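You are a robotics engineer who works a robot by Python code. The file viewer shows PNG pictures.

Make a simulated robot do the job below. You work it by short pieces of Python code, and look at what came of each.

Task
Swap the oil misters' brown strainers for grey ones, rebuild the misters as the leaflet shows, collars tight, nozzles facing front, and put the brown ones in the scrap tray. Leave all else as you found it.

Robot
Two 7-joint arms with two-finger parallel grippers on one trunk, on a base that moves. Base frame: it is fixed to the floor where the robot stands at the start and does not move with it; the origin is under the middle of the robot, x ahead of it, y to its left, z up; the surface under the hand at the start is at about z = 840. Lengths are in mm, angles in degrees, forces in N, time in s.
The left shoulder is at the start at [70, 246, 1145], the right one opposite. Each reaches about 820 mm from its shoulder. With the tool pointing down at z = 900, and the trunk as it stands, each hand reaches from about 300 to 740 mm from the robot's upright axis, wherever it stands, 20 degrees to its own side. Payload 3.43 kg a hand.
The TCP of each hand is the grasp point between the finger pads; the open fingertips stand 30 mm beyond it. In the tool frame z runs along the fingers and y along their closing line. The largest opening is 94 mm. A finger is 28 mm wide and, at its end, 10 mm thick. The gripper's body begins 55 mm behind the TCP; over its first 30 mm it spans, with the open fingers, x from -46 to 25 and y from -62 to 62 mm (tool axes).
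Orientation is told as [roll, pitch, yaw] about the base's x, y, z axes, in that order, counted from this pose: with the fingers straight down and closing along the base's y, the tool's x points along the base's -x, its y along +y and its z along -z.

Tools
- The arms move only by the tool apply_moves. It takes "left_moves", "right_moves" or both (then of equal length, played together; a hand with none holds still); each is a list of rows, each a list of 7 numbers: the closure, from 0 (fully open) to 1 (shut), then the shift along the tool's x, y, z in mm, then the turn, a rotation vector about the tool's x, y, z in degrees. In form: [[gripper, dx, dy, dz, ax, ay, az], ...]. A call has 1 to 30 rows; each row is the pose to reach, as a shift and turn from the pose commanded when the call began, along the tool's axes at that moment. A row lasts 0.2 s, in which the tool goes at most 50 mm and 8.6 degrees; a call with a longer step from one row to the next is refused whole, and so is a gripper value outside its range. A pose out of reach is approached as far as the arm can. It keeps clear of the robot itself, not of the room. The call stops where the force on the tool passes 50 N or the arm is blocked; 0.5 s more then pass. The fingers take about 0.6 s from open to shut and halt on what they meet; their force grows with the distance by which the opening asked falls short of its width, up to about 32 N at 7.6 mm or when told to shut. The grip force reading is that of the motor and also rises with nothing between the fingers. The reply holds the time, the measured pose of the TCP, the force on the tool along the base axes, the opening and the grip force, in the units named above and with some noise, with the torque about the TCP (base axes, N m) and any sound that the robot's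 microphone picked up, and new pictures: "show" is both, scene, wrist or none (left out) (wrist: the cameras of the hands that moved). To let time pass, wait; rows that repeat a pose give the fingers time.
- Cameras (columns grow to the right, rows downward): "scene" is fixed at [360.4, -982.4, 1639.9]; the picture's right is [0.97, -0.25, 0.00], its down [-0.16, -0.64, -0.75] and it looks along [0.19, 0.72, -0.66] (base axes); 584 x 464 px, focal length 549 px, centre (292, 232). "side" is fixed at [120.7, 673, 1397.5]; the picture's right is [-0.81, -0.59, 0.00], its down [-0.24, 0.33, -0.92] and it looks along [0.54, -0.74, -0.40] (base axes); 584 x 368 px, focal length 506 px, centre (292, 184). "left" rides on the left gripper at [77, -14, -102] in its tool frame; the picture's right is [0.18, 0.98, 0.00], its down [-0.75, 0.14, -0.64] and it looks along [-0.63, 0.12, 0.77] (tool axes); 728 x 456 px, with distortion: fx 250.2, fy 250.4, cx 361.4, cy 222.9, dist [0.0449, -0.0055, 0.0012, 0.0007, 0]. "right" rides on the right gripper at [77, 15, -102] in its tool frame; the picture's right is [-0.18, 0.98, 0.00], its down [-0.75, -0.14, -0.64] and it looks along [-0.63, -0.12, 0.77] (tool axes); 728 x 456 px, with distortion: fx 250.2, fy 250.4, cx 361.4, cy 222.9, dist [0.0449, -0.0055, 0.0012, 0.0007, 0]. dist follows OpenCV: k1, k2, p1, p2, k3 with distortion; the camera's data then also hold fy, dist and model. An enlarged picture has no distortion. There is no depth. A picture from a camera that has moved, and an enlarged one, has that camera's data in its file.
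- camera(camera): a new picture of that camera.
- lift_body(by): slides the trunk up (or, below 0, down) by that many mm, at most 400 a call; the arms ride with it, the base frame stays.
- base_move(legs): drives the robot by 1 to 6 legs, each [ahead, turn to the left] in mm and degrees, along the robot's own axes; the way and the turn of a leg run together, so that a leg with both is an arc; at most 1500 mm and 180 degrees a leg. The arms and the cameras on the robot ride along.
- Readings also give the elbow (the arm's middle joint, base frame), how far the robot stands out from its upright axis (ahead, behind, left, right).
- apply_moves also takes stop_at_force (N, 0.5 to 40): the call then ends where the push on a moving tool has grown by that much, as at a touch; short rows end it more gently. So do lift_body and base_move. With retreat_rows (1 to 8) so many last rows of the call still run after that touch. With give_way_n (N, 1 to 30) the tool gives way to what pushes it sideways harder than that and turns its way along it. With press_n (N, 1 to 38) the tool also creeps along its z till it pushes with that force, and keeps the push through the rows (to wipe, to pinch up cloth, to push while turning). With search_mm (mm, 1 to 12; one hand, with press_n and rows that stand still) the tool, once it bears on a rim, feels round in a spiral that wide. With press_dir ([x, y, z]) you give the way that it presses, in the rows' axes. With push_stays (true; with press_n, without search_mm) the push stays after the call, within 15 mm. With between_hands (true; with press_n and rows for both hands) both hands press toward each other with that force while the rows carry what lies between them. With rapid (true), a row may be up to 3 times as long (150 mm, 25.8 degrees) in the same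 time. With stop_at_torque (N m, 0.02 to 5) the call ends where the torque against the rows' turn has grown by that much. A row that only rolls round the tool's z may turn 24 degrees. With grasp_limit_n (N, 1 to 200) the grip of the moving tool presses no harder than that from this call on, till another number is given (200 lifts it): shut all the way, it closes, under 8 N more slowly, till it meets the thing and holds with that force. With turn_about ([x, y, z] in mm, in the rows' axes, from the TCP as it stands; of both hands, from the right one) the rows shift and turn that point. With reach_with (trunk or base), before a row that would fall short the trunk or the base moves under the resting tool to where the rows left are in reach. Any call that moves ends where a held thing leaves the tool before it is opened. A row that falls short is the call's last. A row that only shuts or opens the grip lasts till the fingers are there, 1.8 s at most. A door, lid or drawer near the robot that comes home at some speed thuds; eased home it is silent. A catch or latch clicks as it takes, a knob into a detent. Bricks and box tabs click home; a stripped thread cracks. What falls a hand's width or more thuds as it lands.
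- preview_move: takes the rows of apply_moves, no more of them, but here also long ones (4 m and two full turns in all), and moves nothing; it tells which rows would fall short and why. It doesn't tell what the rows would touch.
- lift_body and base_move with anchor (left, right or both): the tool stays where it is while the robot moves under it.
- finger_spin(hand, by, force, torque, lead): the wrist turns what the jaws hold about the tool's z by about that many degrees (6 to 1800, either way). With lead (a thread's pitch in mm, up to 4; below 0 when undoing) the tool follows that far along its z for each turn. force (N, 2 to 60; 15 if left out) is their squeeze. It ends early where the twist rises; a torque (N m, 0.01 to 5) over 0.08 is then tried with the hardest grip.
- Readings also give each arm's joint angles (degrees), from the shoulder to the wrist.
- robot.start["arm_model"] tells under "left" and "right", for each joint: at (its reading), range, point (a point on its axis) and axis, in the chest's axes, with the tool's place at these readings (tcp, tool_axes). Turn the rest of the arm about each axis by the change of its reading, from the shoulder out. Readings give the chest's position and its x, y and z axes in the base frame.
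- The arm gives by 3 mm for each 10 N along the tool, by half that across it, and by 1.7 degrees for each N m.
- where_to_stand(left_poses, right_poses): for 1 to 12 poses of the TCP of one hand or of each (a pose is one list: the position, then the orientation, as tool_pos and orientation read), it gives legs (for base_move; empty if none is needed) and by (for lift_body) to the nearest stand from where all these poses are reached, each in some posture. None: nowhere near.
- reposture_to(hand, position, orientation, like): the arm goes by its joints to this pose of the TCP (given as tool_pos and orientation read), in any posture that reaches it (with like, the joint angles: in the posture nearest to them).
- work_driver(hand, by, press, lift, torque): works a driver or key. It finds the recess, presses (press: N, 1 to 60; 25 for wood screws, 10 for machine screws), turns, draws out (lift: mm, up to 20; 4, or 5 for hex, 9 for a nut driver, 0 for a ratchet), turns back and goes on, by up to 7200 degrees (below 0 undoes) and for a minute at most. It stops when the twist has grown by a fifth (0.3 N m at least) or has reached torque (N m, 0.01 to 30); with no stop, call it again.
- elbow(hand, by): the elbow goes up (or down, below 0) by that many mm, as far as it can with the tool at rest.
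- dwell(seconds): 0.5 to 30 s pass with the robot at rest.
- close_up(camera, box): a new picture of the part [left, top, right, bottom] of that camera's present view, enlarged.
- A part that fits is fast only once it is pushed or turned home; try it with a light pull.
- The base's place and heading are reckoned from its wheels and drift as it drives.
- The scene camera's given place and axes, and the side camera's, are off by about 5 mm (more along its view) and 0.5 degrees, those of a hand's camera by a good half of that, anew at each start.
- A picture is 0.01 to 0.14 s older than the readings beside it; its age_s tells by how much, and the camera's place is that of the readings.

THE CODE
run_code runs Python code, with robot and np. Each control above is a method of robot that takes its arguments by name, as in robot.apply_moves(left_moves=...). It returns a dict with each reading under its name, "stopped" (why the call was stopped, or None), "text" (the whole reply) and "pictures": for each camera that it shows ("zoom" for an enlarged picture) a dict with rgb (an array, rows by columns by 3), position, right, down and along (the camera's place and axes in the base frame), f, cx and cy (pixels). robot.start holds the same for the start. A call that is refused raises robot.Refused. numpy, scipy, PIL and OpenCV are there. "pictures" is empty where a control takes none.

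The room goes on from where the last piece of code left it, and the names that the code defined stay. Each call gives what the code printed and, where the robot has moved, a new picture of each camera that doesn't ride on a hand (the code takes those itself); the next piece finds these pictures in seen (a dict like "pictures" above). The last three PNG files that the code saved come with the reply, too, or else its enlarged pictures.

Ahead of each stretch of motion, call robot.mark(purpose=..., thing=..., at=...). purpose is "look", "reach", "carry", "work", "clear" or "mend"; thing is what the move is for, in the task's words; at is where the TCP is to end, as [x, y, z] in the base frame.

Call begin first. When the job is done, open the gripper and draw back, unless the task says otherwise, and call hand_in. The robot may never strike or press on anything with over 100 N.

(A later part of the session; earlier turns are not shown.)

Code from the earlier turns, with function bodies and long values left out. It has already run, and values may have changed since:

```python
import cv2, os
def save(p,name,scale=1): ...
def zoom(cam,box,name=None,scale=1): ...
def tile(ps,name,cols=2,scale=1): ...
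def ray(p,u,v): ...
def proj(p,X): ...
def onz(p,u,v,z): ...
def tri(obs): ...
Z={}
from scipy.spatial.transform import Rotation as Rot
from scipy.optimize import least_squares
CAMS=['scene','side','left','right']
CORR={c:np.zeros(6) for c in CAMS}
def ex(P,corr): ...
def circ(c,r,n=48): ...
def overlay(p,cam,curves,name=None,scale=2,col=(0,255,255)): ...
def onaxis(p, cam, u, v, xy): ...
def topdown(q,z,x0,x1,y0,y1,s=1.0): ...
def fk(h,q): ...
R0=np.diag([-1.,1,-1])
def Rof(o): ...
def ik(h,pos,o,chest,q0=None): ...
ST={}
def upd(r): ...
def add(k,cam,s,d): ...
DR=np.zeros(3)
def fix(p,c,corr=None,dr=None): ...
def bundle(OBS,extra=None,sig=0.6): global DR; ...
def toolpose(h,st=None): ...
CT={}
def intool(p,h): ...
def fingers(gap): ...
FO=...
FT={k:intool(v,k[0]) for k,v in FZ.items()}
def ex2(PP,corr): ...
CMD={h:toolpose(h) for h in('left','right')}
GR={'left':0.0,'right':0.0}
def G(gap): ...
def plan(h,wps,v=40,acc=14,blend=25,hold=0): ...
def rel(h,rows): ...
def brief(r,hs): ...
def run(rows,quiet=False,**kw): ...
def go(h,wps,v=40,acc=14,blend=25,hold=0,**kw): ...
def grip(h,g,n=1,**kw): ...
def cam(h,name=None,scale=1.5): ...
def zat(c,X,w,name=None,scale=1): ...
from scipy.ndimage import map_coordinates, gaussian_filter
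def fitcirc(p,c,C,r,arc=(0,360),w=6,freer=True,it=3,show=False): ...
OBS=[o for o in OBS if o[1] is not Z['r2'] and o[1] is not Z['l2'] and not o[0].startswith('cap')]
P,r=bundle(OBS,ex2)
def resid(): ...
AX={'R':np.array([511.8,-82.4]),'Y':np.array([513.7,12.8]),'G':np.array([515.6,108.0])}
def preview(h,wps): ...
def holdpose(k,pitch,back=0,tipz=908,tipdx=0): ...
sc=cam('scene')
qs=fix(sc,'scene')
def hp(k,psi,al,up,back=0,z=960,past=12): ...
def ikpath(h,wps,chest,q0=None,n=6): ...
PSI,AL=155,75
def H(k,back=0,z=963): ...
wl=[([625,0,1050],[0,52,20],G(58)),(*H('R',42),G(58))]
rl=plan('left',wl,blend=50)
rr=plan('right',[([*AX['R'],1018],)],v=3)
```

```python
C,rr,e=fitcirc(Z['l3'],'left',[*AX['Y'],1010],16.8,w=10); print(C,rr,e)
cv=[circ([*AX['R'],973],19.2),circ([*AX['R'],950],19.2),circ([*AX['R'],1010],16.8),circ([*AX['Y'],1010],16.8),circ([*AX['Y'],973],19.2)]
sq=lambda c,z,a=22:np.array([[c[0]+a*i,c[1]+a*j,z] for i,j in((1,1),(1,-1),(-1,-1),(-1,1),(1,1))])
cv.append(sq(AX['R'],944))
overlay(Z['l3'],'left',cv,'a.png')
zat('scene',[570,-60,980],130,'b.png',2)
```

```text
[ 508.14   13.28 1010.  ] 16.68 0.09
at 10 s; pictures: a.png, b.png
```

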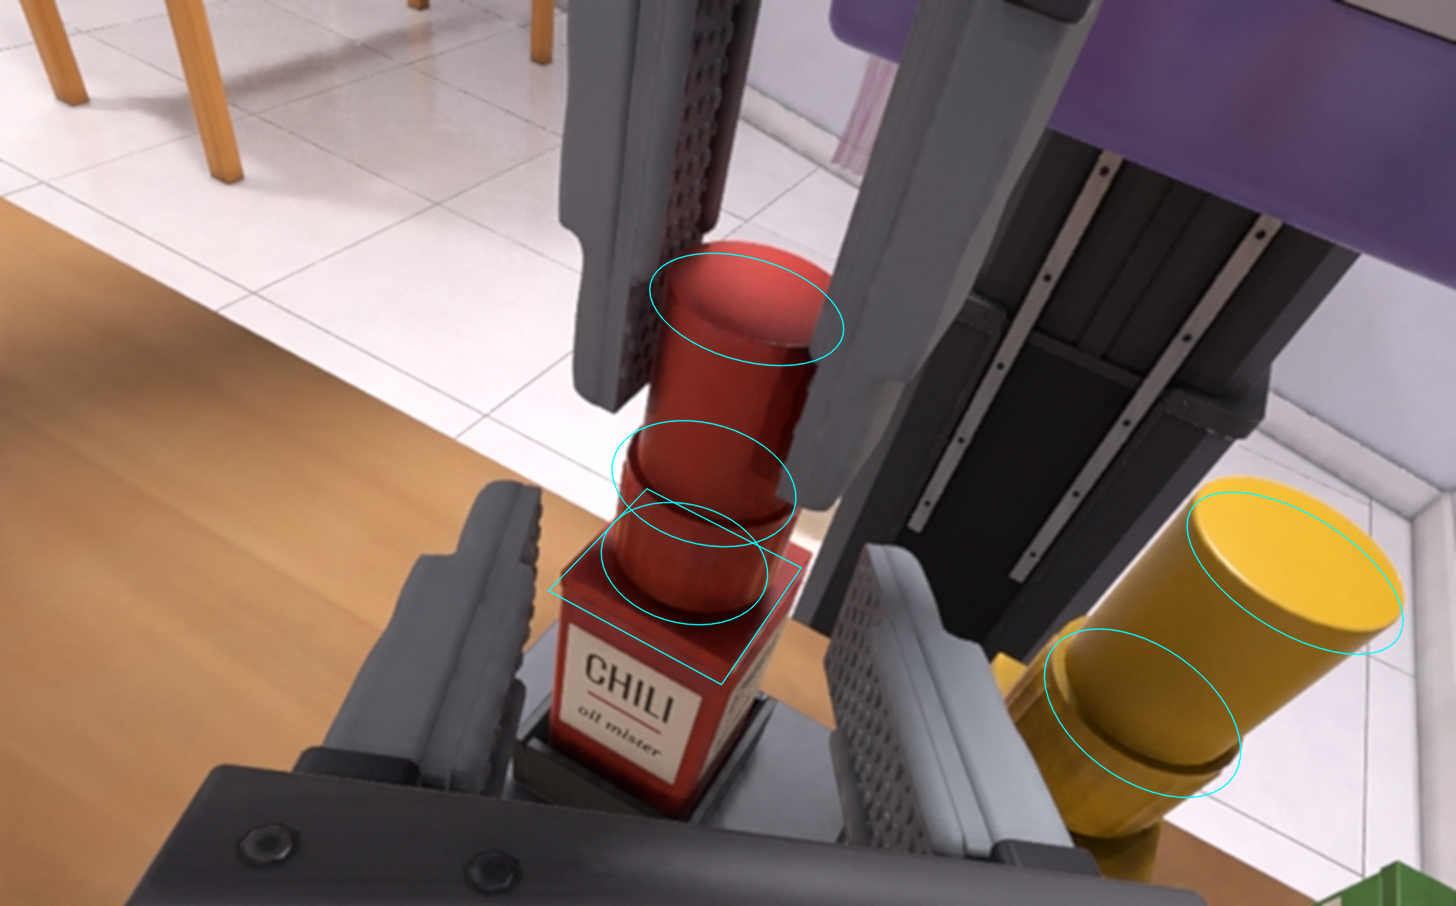

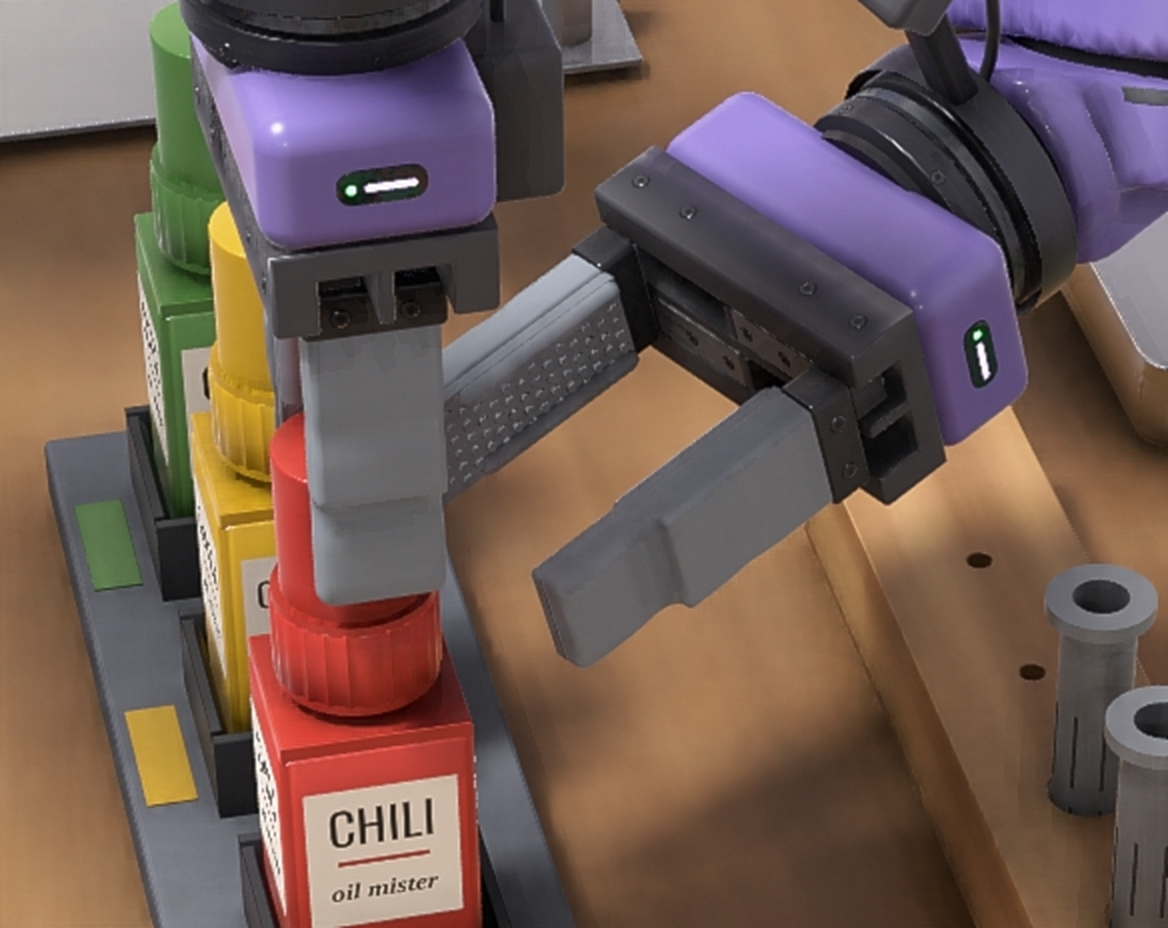

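```python
z=zoom('left',[150,0,600,280]); print(z['position'],Z['l3']['position'],z['age_s'],Z['l3']['age_s'])
print(fitcirc(z,'left',[*AX['Y'],1010],16.8,w=10))
Z['l3']=z
def handpose(h):
    p=robot.camera(camera=h)['pictures'][h]
    M=np.c_[p['right'],p['down'],p['along']]@CT[h][1].T
    return np.array(p['position'])-M@CT[h][0],M
def fworld(h):
    t,M=handpose(h); return [c@M.T+t for c in fingers(ST[h+'_finger_gap'])]
print(handpose('left')[0],handpose('right')[0])
zs=zat('scene',[540,-70,980],97); Z['sc4']=zs
overlay(zs,'scene',fworld('left')+fworld('right')+[circ([*AX['R'],973],19.2),circ([*AX['R'],950],19.2)],'a.png')
overlay(z,'left',fworld('left')+fworld('right'),'b.png')
```

```text
[ 639.1  -39.5 1080.1] [ 639.1  -39.5 1080.1] 0.036 0.036
(array([ 508.15,   13.27, 1010.  ]), 16.68, 0.09)
[563.03 -58.92 978.29] [ 512.14  -81.15 1019.08]
at 10 s; pictures: a.png, b.png
```

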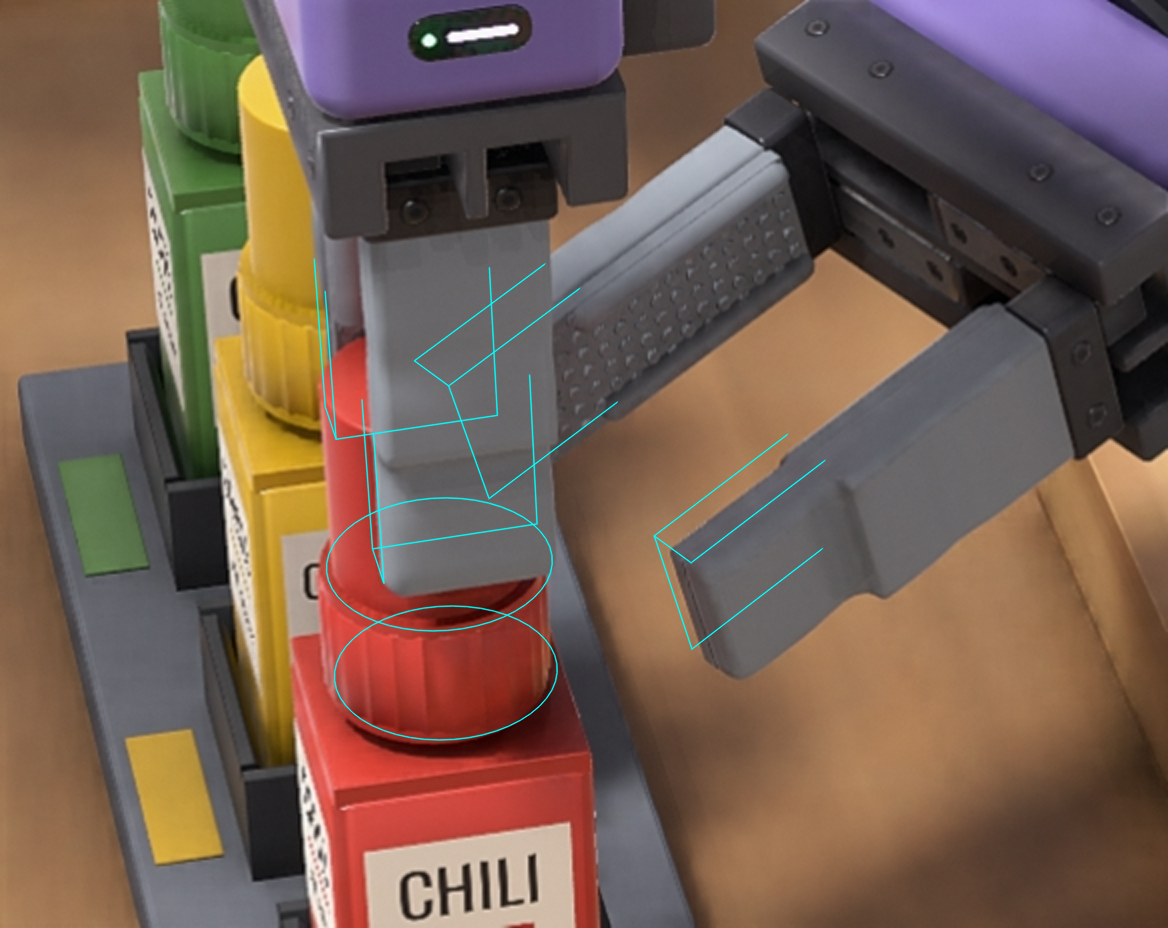

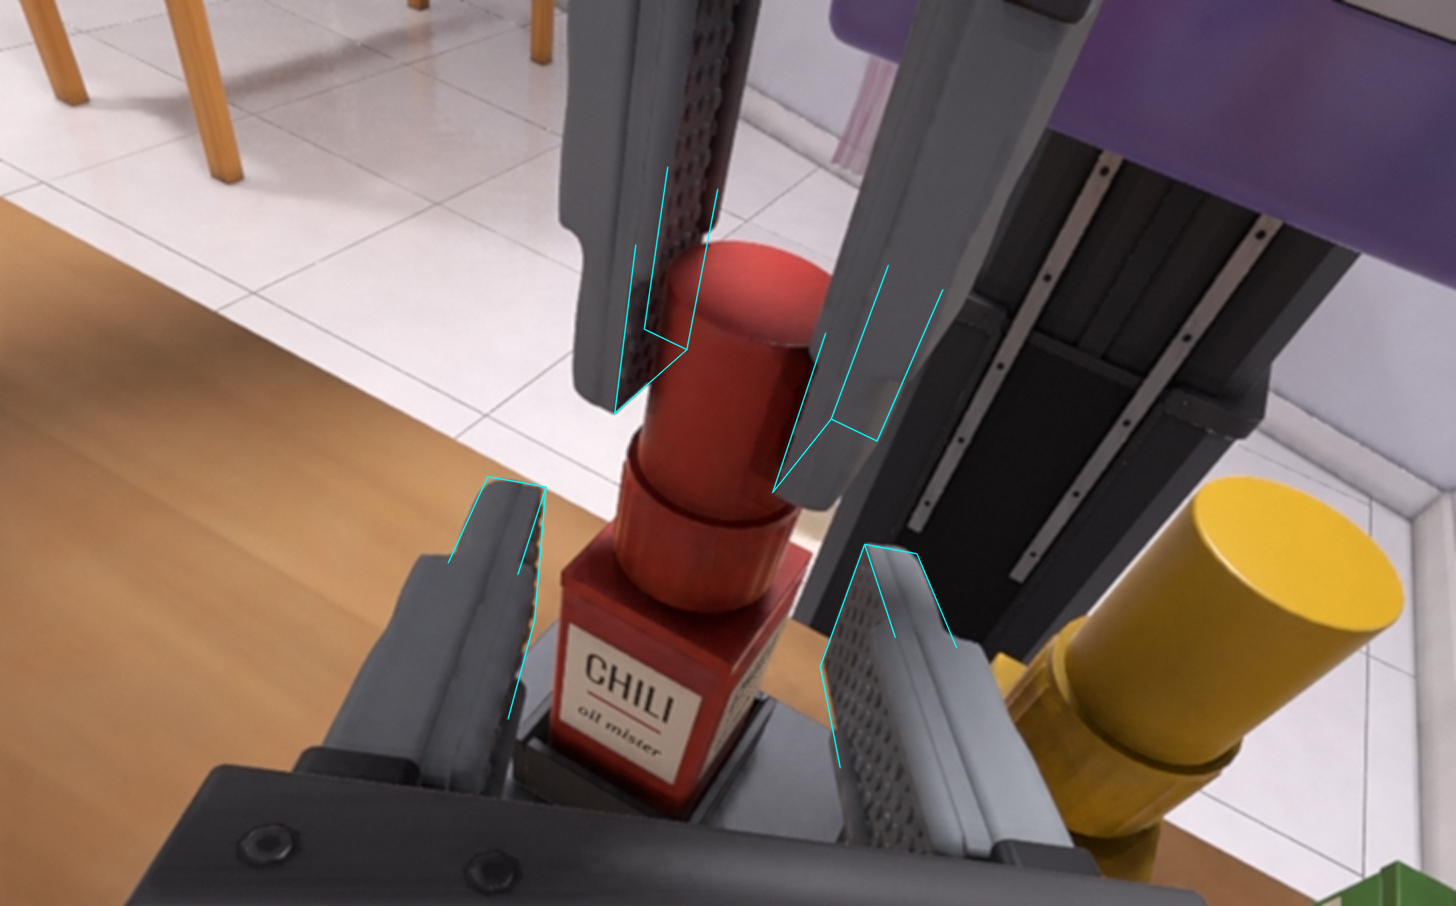

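```python
KN=[]
tl,Ml=handpose('left'); tr,Mr=handpose('right')
for pic,c,t,M,X,uv in ((Z['sc4'],'scene',tl,Ml,[14,-28.9,30],(670,551)),(Z['sc4'],'scene',tl,Ml,[-14,-28.9,30],(707,662)),
    (Z['sc4'],'scene',tr,Mr,[13,-25.4,29.5],(391,593)),(Z['sc4'],'scene',tr,Mr,[-13,-25.4,29.5],(546,572)),
    (Z['l3'],'left',tr,Mr,[-14,-16.6,30],(614,412)),(Z['l3'],'left',tr,Mr,[-14,16.6,30],(778,497))):
    KN.append((pic,c,M@np.array(X)+t,np.array(uv)/2))
def ex3(PP,corr):
    r=ex2(PP,corr)
    for pic,c,X,uv in KN: r+=list((proj(fix(pic,c,corr),X)[0]-uv)/1.5)
    return r
C,_,_=fitcirc(Z['l3'],'left',[508,13,1010],16.8,w=5); OBS.append(('capY',Z['l3'],'left',*proj(fix(Z['l3'],'left'),C)[0]))
def markcorners(p,c):
    q=fix(p,c); out={}
    g=cv2.cvtColor(p['rgb'],cv2.COLOR_RGB2HSV)[...,1].astype(float)
    im=gaussian_filter(p['rgb'].astype(float),(0.7,0.7,0))
    for m in 'gyr':
        ks=[m+'_'+s for s in('nl','fl','fr','nr')]; uv=proj(q,[P[k] for k in ks])
        if uv.min()<8 or uv[:,0].max()>g.shape[1]-8 or uv[:,1].max()>g.shape[0]-8: continue
        lines=[]
        for i in range(4):
            a,b=uv[i],uv[(i+1)%4]; t=(b-a)/np.linalg.norm(b-a); n=np.array([-t[1],t[0]]); s=np.arange(-5,5.01,.2); E=[]
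            for f in np.linspace(.25,.75,11):
                pts=a+(b-a)*f+s[:,None]*n
                val=np.stack([map_coordinates(im[...,ch],[pts[:,1]-.5,pts[:,0]-.5],order=1) for ch in range(3)],-1)
                gr=np.linalg.norm(np.gradient(val,axis=0),axis=1); w=np.clip(gr-.6*gr.max(),0,None); E.append((w@s)/w.sum())
            lines.append((n,n@a+np.median(E)))
        for i in range(4):
            (n1,d1),(n2,d2)=lines[i-1],lines[i]; out[ks[i]]=np.linalg.solve([n1,n2],[d1,d2])
    return out
for k in('r4','r5'):
    for n,uv in markcorners(Z[k],'right').items(): OBS.append((n,Z[k],'right',*uv))
    C,rr,e=fitcirc(Z[k],'right',[*AX['Y'],1010],16.8,w=6); print(C,rr,e); OBS.append(('capY',Z[k],'right',*proj(fix(Z[k],'right'),C)[0]))
P,r=bundle(OBS,ex3)
for k in ('capG','capY','capR','h0','h1','h2','s0','s1','s2','y_nl'): print(k,P[k])
print(CORR,DR,np.abs(r).max(), r.std()); resid()
for pic,c,X,uv in KN: print(c,proj(fix(pic,c),X)[0]-uv)
for h,i,X,uv in FO: print(h,i,proj(fix(FT[h,i],h),X)[0]-uv)
```

```text
[ 514.87   12.62 1010.  ] 16.83 0.06
[ 515.66   13.39 1010.  ] 16.91 0.05
capG [ 515.08  107.66 1012.95]
capY [ 513.    12.6 1012.9]
capR [ 510.54  -82.26 1012.79]
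h0 [693.1   66.59 881.14]
h1 [692.24  16.62 881.19]
h2 [691.   -33.32 881.26]
s0 [689.6  -83.06 940.32]
s1 [ 688.66 -132.94  940.37]
s2 [ 687.64 -182.64  940.36]
y_nl [468.16  33.06 860.88]
{'scene': array([-0.57,  4.8 ,  1.93, -0.18,  0.08, -0.23]), 'side': array([-4.67,  1.85,  5.56,  0.19,  0.28,  0.04]), 'left': array([-0.35,  2.94, -7.1 , -0.06, -0.24, -0.37]), 'right': array([-0.32, -2.72, -4.01, -0.57,  0.35, -0.22])} [-1.32  0.08 -0.11] 4.716199798888947 1.1064230890982745
sc1 [ 0.06 -0.02] [0.35 0.41]
sd1 [-0.02 -0.04] [0.66 0.39]
r1 [ 0.   -0.03] [0.66 0.31]
l1 [-0.03  0.08] [0.28 0.44]
sc2 [-0.1   0.03] [0.28 0.34]
sd2 [0.03 0.02] [0.23 0.15]
r3 [-0.15  1.34] [0.33 0.76]
l3 [0.12 0.68] [0. 0.]
r4 [ 0.65 -0.07] [0.4  0.37]
r5 [-0.38 -1.25] [0.21 0.46]
scene [-5.53 -0.57]
scene [-5.74  0.66]
scene [ 0.9  -1.76]
scene [ 0.48 -2.6 ]
left [0.82 0.67]
left [-2.17 -2.19]
left 0 [11.1  -0.52]
left 0 [10.78 -3.06]
left 1 [-4.17 -3.11]
left 1 [-4.37  2.58]
right 0 [ 5.13 -1.87]
right 0 [5.77 0.53]
right 1 [-4.89  2.01]
right 1 [-5.8  -0.86]
at 10 s; pictures: none, as the robot has not moved
```

```python
def bundle(OBS,sig=0.6):
    global DR
    names=sorted({o[0] for o in OBS})
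    X0=np.array([P[n] if n in P else tri([(fix(o[1],o[2]),o[3],o[4]) for o in OBS if o[0]==n])[0] for n in names])
    pri={'scene':[4,4,7,.4,.4,.4],'side':[4,4,7,.4,.4,.4],'left':[2,2,3,.25,.25,.25],'right':[2,2,3,.25,.25,.25]}
    groups={}
    for n,p,c,u,v in OBS:
        g=groups.setdefault(id(p),[p,c,[],[]]); g[2].append(names.index(n)); g[3].append([u,v])
    hk=[k for k,g in groups.items() if g[1] in('left','right')]; nh=len(hk)
    def res(x):
        corr={c:x[6*i:6*i+6] for i,c in enumerate(CAMS)}; dr=x[24:27]; off=dict(zip(hk,x[27:27+3*nh].reshape(-1,3)))
        XX=x[27+3*nh:].reshape(-1,3); PP=dict(zip(names,XX)); r=[]
        for k,(p,c,ix,uv) in groups.items():
            r+=list(((proj(fix(p,c,corr,dr),XX[ix]-off.get(k,0))-np.array(uv))/sig).ravel())
        for c in CAMS: r+=list(corr[c]/pri[c])
        r+=list(dr/[2,1.5,.15]); r+=list((x[27:27+3*nh].reshape(-1,3)/[1.2,.7,.6]).ravel())
        r+=ex(PP,corr)
        for h,i,X,uv in FO: r+=list((proj(fix(FT[h,i],h,corr),X)[0]-uv)/2.0)
        for a,b,d in (('h0','h1',50),('h1','h2',50),('g_nl','y_nl',95),('y_nl','r_nl',95),('g_fr','y_fr',95),('y_fr','r_fr',95)):
            r.append((np.linalg.norm(PP[a]-PP[b])-d)/0.3)
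        for pic,c,X,uv in KN: r+=list((proj(fix(pic,c,corr,dr),X)[0]-uv)/3)
        return np.array(r)
    s=least_squares(res,np.r_[np.concatenate([CORR[c] for c in CAMS]),DR,np.zeros(3*nh),X0.ravel()],loss='soft_l1',f_scale=2)
    for i,c in enumerate(CAMS): CORR[c]=s.x[6*i:6*i+6]
    DR=s.x[24:27]
    print({[a for a in Z if id(Z[a])==k][0]:o for k,o in zip(hk,s.x[27:27+3*nh].reshape(-1,3))})
    return dict(zip(names,s.x[27+3*nh:].reshape(-1,3))),res(s.x)
P,r=bundle(OBS)
for k in ('capG','capY','capR','h0','h1','h2','s0','s1','s2','y_nl'): print(k,P[k])
print(CORR,DR,np.abs(r).max(), r.std())
for pic,c,X,uv in KN: print(c,proj(fix(pic,c),X)[0]-uv)
for h,i,X,uv in FO: print(h,i,proj(fix(FT[h,i],h),X)[0]-uv)
zr=zoom('right',[280,90,430,240]); 
print('held cap in right camera',fitcirc(zr,'right',[*AX['R'],P['capR'][2]],16.8,arc=[(130,230),(-40,40)],w=12),handpose('right')[0])
print('held cap in left camera',fitcirc(Z['l3'],'left',[508,-81,P['capR'][2]],16.8,arc=[(-60,20),(150,260)],w=8))
overlay(zr,'right',[circ([*tr[:2],P['capR'][2]],16.8)]+fworld('right'),'a.png')
```

```text
{'r1': array([ 0.06,  0.76, -0.16]), 'l1': array([-0.96, -0.8 ,  1.36]), 'r3': array([-0.08,  0.  ,  0.52]), 'l3': array([ 0.86,  0.6 , -0.09]), 'r4': array([-0.94,  0.49,  0.25]), 'r5': array([-1.32,  0.16, -0.31])}
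capG [ 515.07  107.42 1011.87]
capY [ 513.02   12.53 1011.84]
capR [ 510.92  -82.28 1012.02]
h0 [692.67  66.76 879.29]
h1 [691.75  16.81 879.33]
h2 [690.48 -33.11 879.37]
s0 [689.32 -82.89 938.45]
s1 [ 688.37 -132.74  938.46]
s2 [ 687.32 -182.39  938.41]
y_nl [467.22  33.53 860.23]
{'scene': array([ 1.27,  4.09,  1.76, -0.27, -0.08,  0.06]), 'side': array([-5.68,  0.05,  5.52, -0.02,  0.36, -0.11]), 'left': array([-0.4 ,  2.76, -4.64,  0.1 , -0.12, -0.26]), 'right': array([-0.39, -1.83, -2.07, -0.13,  0.38, -0.14])} [-1.   -0.24 -0.08] 2.9945831137028733 0.6747106652562778
scene [-4.99 -2.57]
scene [-4.77 -1.47]
scene [ 1.45 -3.05]
scene [ 0.99 -4.29]
left [-0.81  0.05]
left [-2.49 -2.37]
left 0 [ 1.61 -1.15]
left 0 [ 2.2  -0.07]
left 1 [-0.94 -2.44]
left 1 [-2.38  5.99]
right 0 [-0.12 -1.33]
right 0 [1.79 3.84]
right 1 [-0.92 -0.68]
right 1 [-1.75 -0.23]
held cap in right camera (array([ 509.91,  -81.26, 1012.02]), 16.54, 0.09) [ 512.14  -81.15 1019.08]
held cap in left camera (array([ 509.28,  -81.12, 1012.02]), 16.0, 0.13)
at 10 s; pictures: a.png
```

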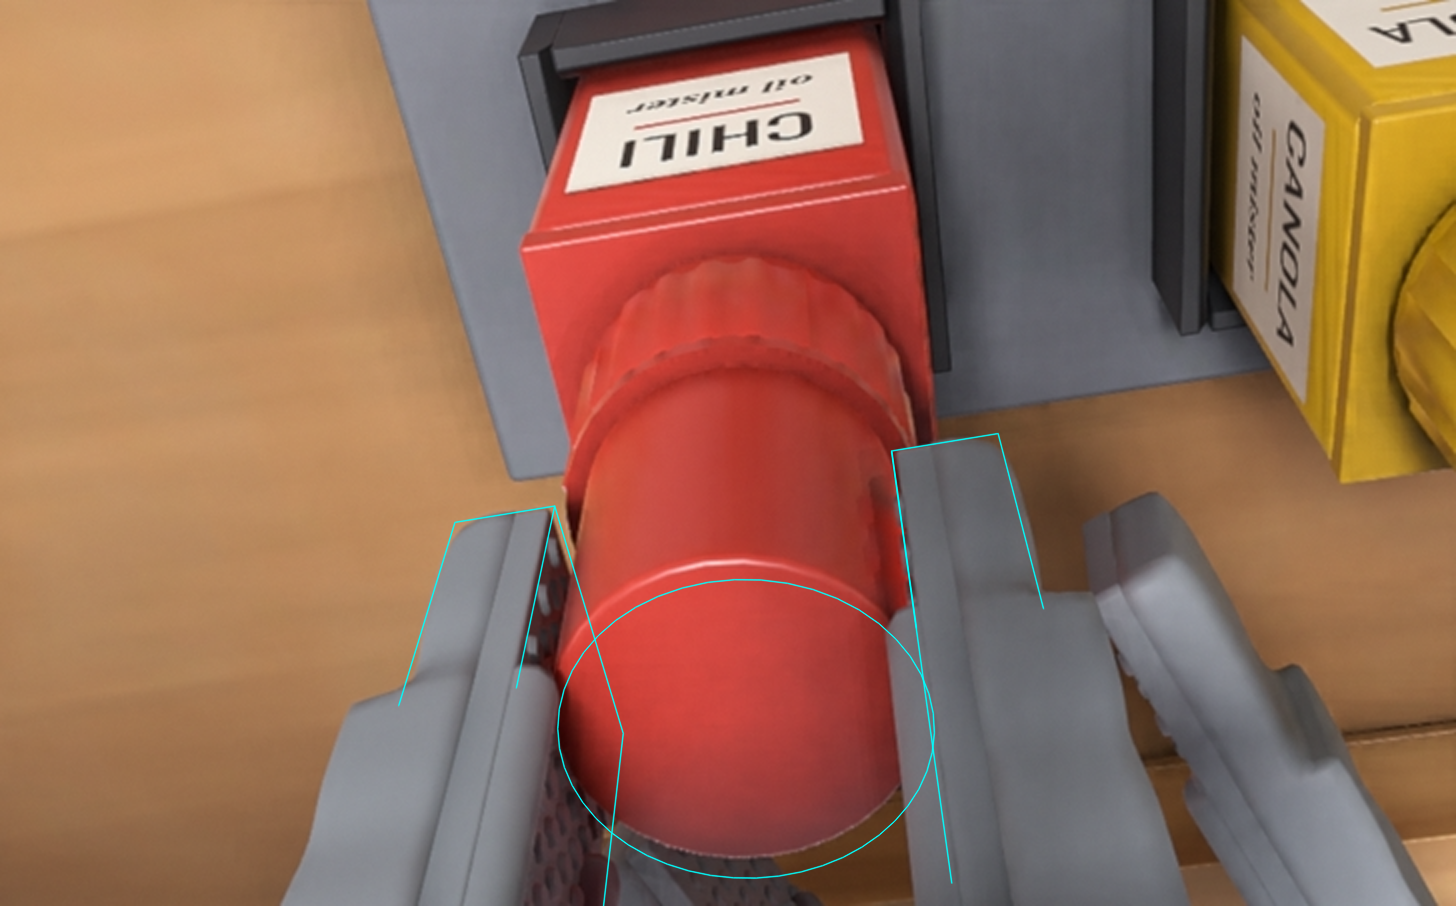

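```python
AX={'R':np.array([510.5,-81.8]),'Y':np.array([513.0,12.5]),'G':np.array([515.1,107.4])}
def H(k,back=0,z=965): return hp(k,PSI,AL,1,back,z)
robot.mark(purpose='reach',thing='red collar (to hold the bottle)',at=H('R')[0].tolist())
p,o=H('R'); go('left',[(p+[0.5,0.5,0],o,G(52))],v=25)
grip('left',1.0)
robot.mark(purpose='work',thing='red cap',at=[*CMD['right'][0][:2],1034])
go('right',[(CMD['right'][0]+[0,0,15],)],v=5,stop_at_force=30)
print(ST['left_force'],ST['left_tool_pos'])
tile([zat('left',[*AX['R'],980],260),zat('right',[*AX['R'],980],260),zat('scene',[*AX['R'],970],97)],'a.png')
```

```text
t=11.1 left pos [526.1 -74.1 970.8] ori [ 0.1 75.  25.1] F [0.1 0.  0.3] T [-0.06 -0.02 -0.01] gap 52.0 gf 0.0 | cmd-meas [ 0.66  0.15 -1.14] | stopped: None | ["left joints allow a turn about the tool's z of: [340.0, -80.0]"]
t=11.7 left pos [526.2 -73.7 970.5] ori [-0.2 74.9 24.8] F [-0.6  3.9  0.6] T [-0.04 -0.01 -0.09] gap 36.8 gf 31.5 | cmd-meas [ 0.56 -0.25 -0.84] | stopped: None | ['left_mean force: [-0.53, 2.2, 1.12]', 'right_mean force: [1.07, -1.84, 0.95]', "left joints allow a turn about the tool's z of: [340.0, -80.0]"]
t=12.9 right pos [ 509.7  -80.8 1031.5] ori [0.  0.2 0. ] F [-0.4 -0.5  0. ] T [0.   0.02 0.  ] gap 32.7 gf 31.9 | cmd-meas [ 2.1 -1.6  1.5] | stopped: None | ["right joints allow a turn about the tool's z of: [130.0, -320.0]", 'heard: pop']
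[0.6, 0.5, 0.3] [526.3, -74.1, 970.5]
at 13 s; pictures: scene, side, a.png
```

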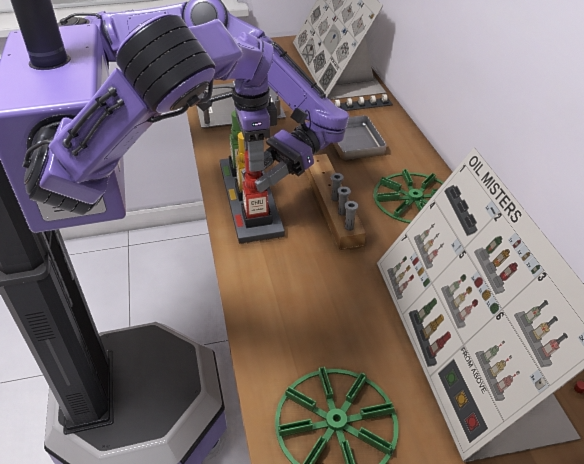

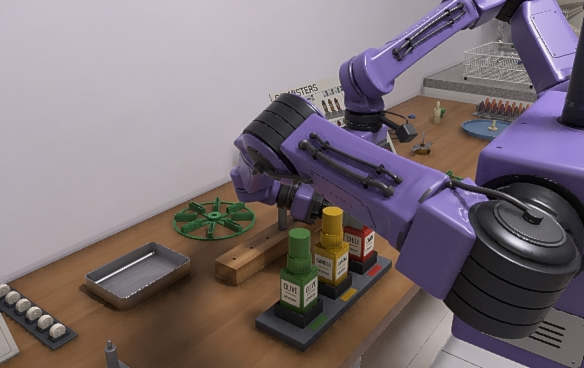

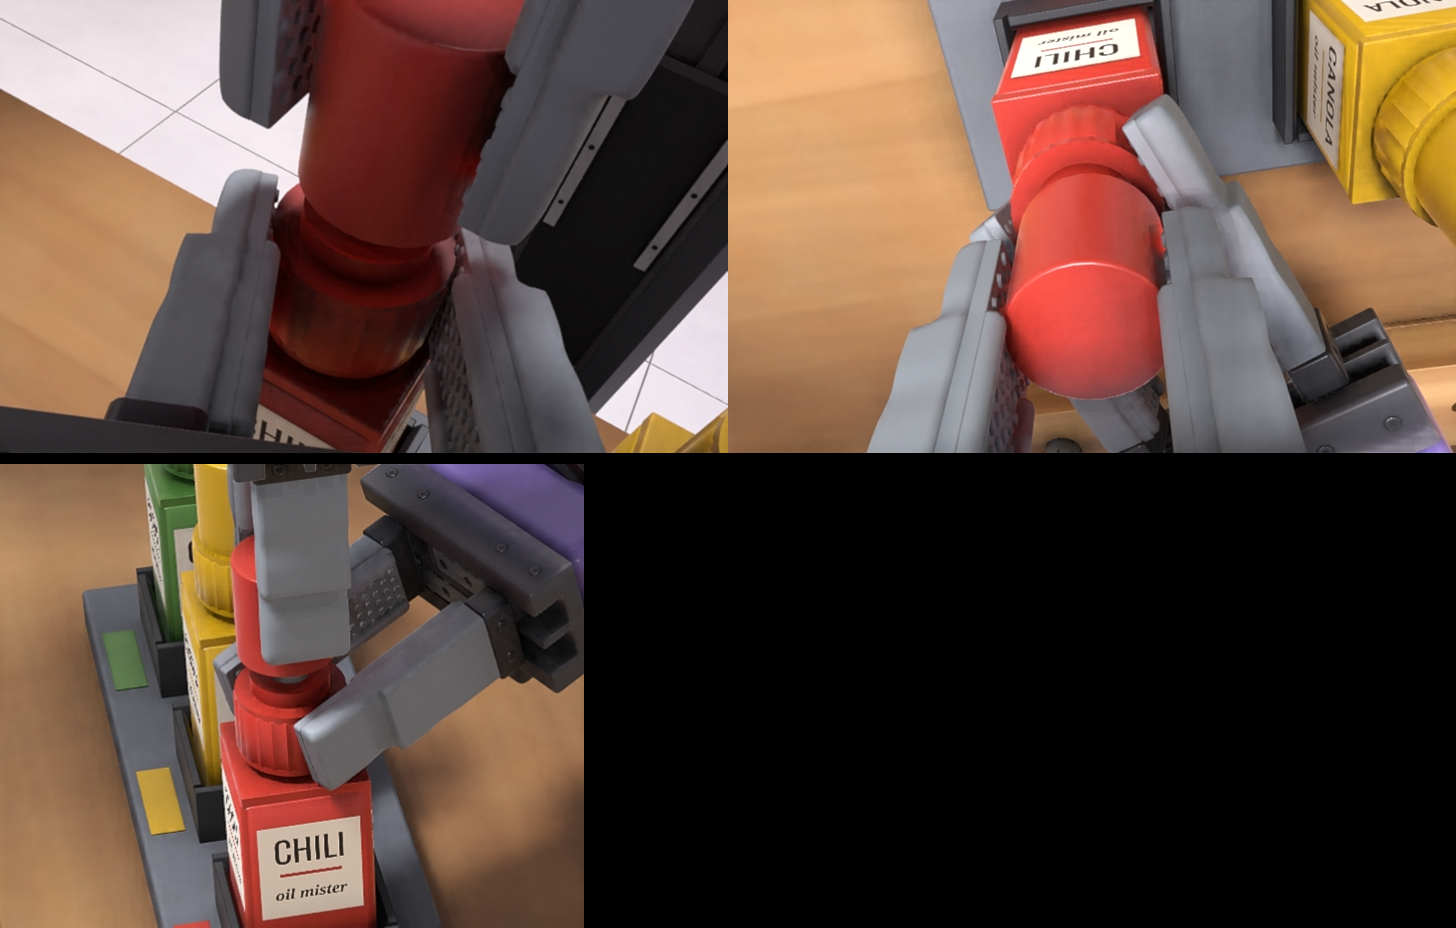

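```python
PARK={('cap',k):np.array([x,-330.]) for k,x in zip('RYG',(505,560,615))}
PARK.update({('noz',k):np.array([x,-265.]) for k,x in zip('RYG',(505,560,615))})
PARK.update({('col',k):np.array([x,-200.]) for k,x in zip('RYG',(505,560,615))})
pk=PARK['cap','R']; c=CMD['right'][0]
robot.mark(purpose='carry',thing='red cap',at=[*pk,885])
go('right',[([c[0],c[1],1072],),([507,-190,1062],),([*pk,960],),([*pk,893],)],blend=[18,50,40])
go('right',[([*pk,880],)],v=3,stop_at_force=3)
Z['l4']=zat('left',[*AX['R'],985],200,'a.png',2)
tile([zat('scene',[*AX['R'],985],97),zat('scene',[*pk,870],97)],'b.png')
```

```text
t=15.8 right pos [ 503.9 -331.1  892.7] ori [0.  0.2 0. ] F [0.2 0.2 0.1] T [ 0.02 -0.01 -0.03] gap 32.7 gf 32.1 | cmd-meas [1.1 1.1 0.3] | stopped: None | ["right joints allow a turn about the tool's z of: [220.0, -240.0]"]
t=17.6 right pos [ 506.3 -330.   882.8] ori [0.  0.1 0. ] F [0.6 0.  0.2] T [ 0.   -0.01 -0.01] gap 32.7 gf 32.5 | cmd-meas [0. 0. 0.] | stopped: stopped in row 5 (right hand): the force on the tool changed by as much as was asked; the commanded pose now lies on the row's line, as far along as the tool got | ["right joints allow a turn about the tool's z of: [220.0, -240.0]", "stopped in row 5 (right hand): the force on the tool changed by as much as was asked; the commanded pose now lies on the row's line, as far along as the tool got"]
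at 18 s; pictures: scene, side, a.png, b.png
```

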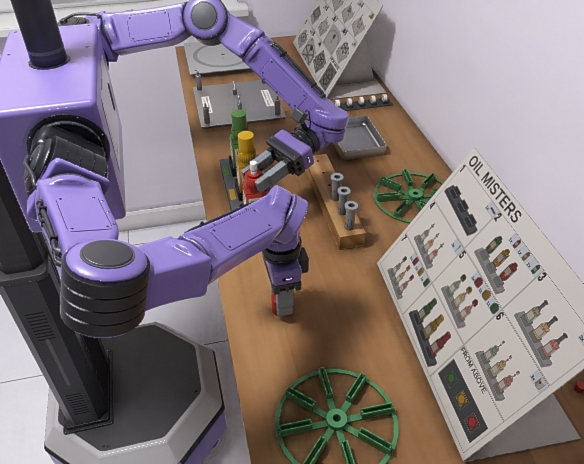

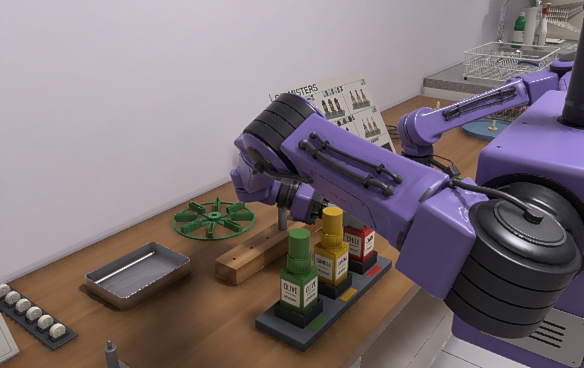

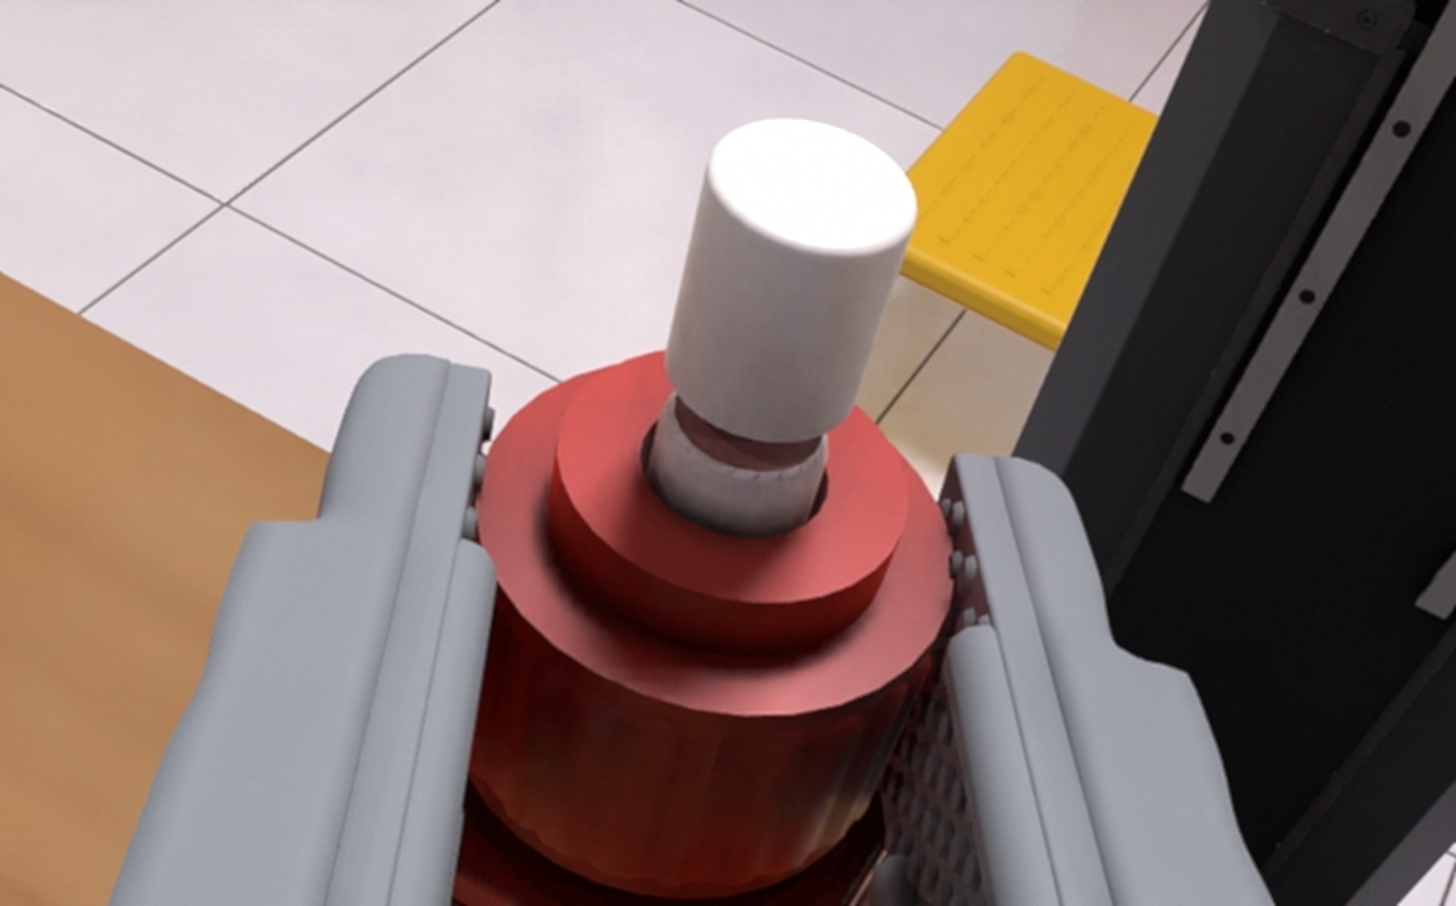

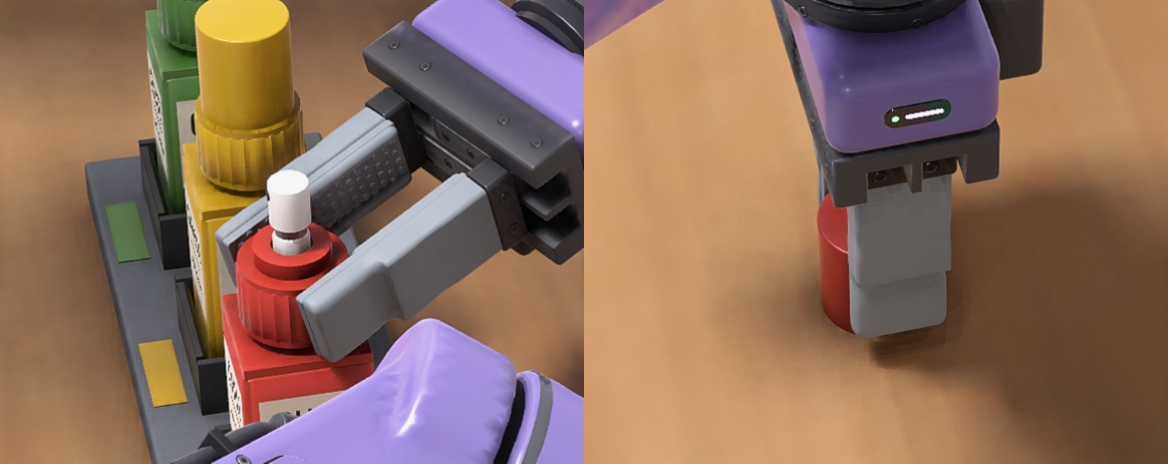

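```python
CMD['right']=(np.array([*pk,882.8]),Rof([0,0,0]))
def run(rows,quiet=False,**kw):
    n=max(len(v) for v in rows.values())
    rows={h:v+[v[-1]]*(n-len(v)) for h,v in rows.items()}
    for i in range(0,n,30):
        part={h:v[i:i+30] for h,v in rows.items()}
        r=upd(robot.apply_moves(**{h+'_moves':rel(h,v) for h,v in part.items()},**kw))
        for h,v in part.items():
            GR[h]=v[-1][2]; m,Mm=toolpose(h)
            if 'press_n' in kw or 'give_way_n' in kw: CMD[h]=(m,Mm)
            elif r['stopped']:
                pts=[CMD[h]]+[(a,b) for a,b,_ in v]; best=None
                for (a,Ra),(b,Rb) in zip(pts[:-1],pts[1:]):
                    for t in np.linspace(0,1,41):
                        x=a+(b-a)*t; Rx=Ra@Rot.from_rotvec(Rot.from_matrix(Ra.T@Rb).as_rotvec()*t).as_matrix()
                        d=np.linalg.norm(x-m)**2+(np.degrees(Rot.from_matrix(Rx.T@Mm).magnitude()))**2
                        if best is None or d<best[0]: best=(d,x,Rx)
                CMD[h]=best[1:]
            else: CMD[h]=(v[-1][0].copy(),v[-1][1].copy())
        if r['stopped']: break
    if not quiet: brief(r,rows.keys())
    return r
def brief(r,hs):
    s='t=%.1f '%r['time_s']
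    for h in hs:
        s+='%s %s ori %s F %s T %s gap %.1f gf %.1f cmd-meas %s; '%(h,np.array(r[h+'_tool_pos']),np.array(r[h+'_orientation']),np.array(r[h+'_force']),np.array(r[h+'_ft_torque']),r[h+'_finger_gap'],r[h+'_finger_force'],(CMD[h][0]-r[h+'_tool_pos']).round(1))
    known=('time_s','left_','right_','trunk travel','robot x','stands out','chest ','left joints allow','right joints allow')
    print(s,[l[:150] for l in r['text'].split('\n') if not l.startswith(known) or 'mean' in l])
zs=zat('scene',[*AX['R'],985],97)
X,e=tri([(fix(Z['l4'],'left'),811/2,186/2),(fix(zs,'scene'),288,183)]); print(X,e)
print(fitcirc(Z['l4'],'left',X,7,w=8))
a=X[:2]
for nm,(u,v) in {'noz L top':(707,170),'noz R top':(917,210),'noz L bot':(665,362),'noz R bot':(852,410),'boss L':(557,455),'boss R':(906,490),'collar L':(480,490),'collar R':(953,570),'pump L':(657,425),'pump R':(828,450)}.items(): print(nm,onaxis(Z['l4'],'left',u/2,v/2,a))
cv=[circ([*a,X[2]],7.2),circ([*a,X[2]-18],7.2),circ([*a,982],14),circ([*a,976],19)]
overlay(Z['l4'],'left',cv,'a.png')
```

```text
[ 509.48  -82.05 1005.96] [0.8, 0.8]
(array([ 507.94,  -81.72, 1005.96]), 6.82, 0.05)
noz L top (np.float64(1006.0265819116075), np.float64(6.020436766639893))
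noz R top (np.float64(1007.4649622543633), np.float64(7.365758669146291))
noz L bot (np.float64(990.549679117221), np.float64(6.00949871849202))
noz R bot (np.float64(991.0631039322976), np.float64(7.479338532005223))
boss L (np.float64(980.5203514570607), np.float64(12.325346100189696))
boss R (np.float64(986.3694041503736), np.float64(12.97808303445344))
collar L (np.float64(976.4955110256315), np.float64(17.578002976917663))
collar R (np.float64(981.6813005673384), np.float64(18.30822230589639))
pump L (np.float64(984.8164058497972), np.float64(5.597898117218053))
pump R (np.float64(986.9564501649222), np.float64(6.759018516678731))
at 18 s; pictures: a.png
```

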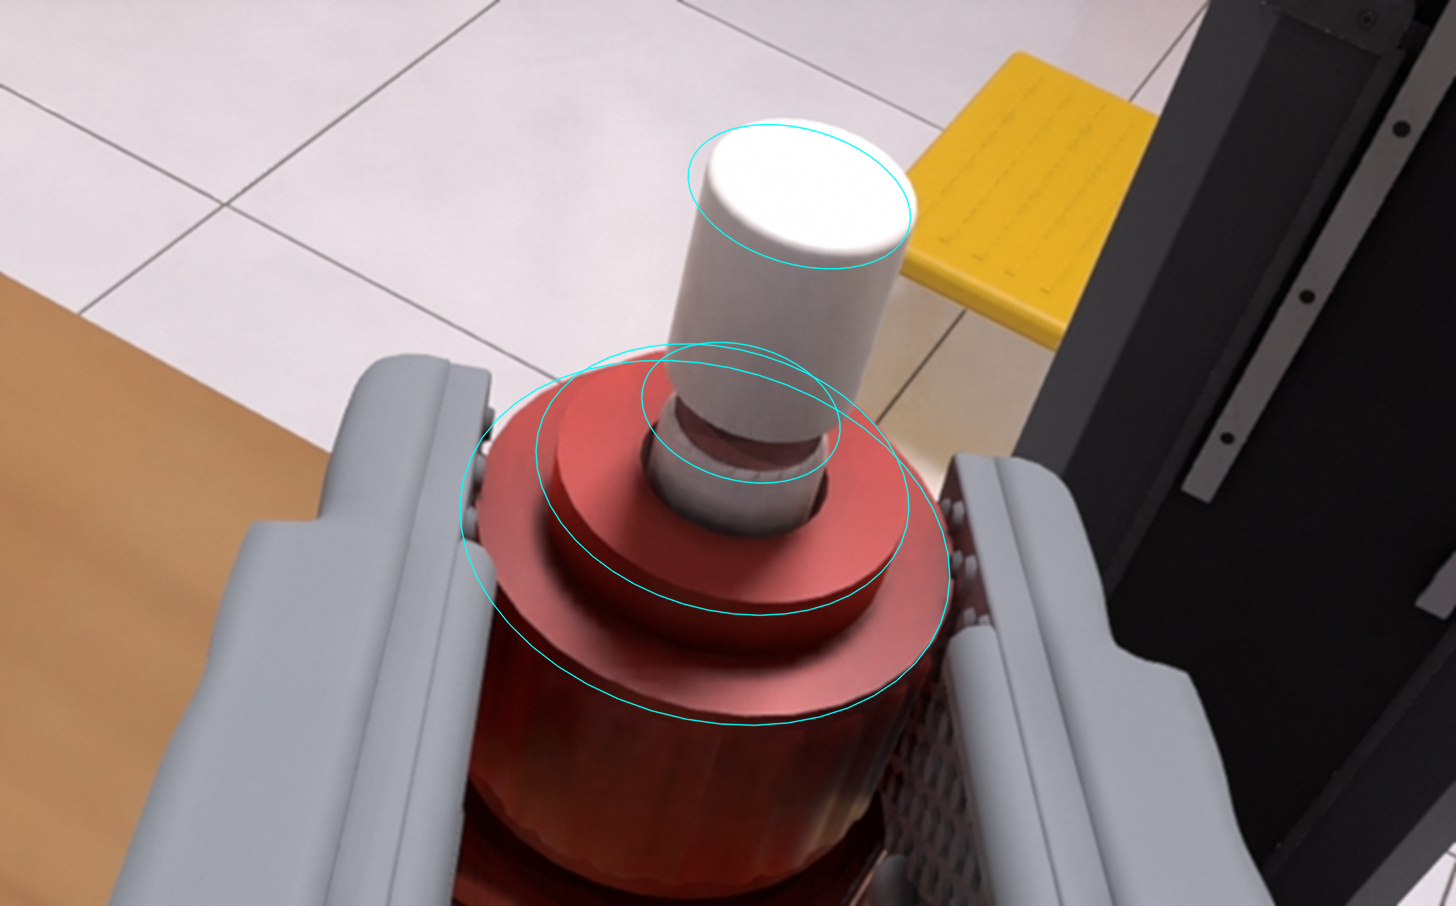

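```python
REC={('cap','R'):dict(park=CMD['right'][0].copy(),meas=np.array(ST['right_tool_pos']))}
robot.mark(purpose='clear',thing='red cap',at=[*pk,930])
grip('right',G(46))
robot.mark(purpose='reach',thing='red nozzle',at=[509,-81.6,1023])
go('right',[([*pk,960],None,G(46)),([507,-190,1065],None,G(34)),([509,-81.8,1066],None,G(28)),([509,-81.8,1043],)],blend=[35,45,14])
Z['r6']=zat('right',[509,-81.6,1000],160,'a.png',2)
print(fitcirc(Z['r6'],'right',[509,-81.6,1006],6.8,w=15),handpose('right')[0])
zat('scene',[*pk,860],97,'b.png')
```

```text
t=18.1 right [ 506.4 -330.1  882.6] ori [0.1 0.1 0. ] F [ 0.7 -0.2 -0.1] T [0.02 0.   0.  ] gap 45.4 gf 0.1 cmd-meas [-1.4  0.1  0.2];  ['left_mean force: [0.26, 0.16, 0.43]', 'right_mean force: [0.07, -0.1, 0.36]']
t=21.3 right [ 509.   -80.9 1041.4] ori [0.  0.1 0. ] F [0.6 0.  1.3] T [-0.01 -0.02  0.01] gap 28.1 gf 0.1 cmd-meas [ 0.  -0.9  1.6];  []
(array([ 508.06,  -83.08, 1006.  ]), 6.89, 0.15) [ 511.36  -82.37 1043.78]
at 21 s; pictures: scene, side, a.png, b.png
```

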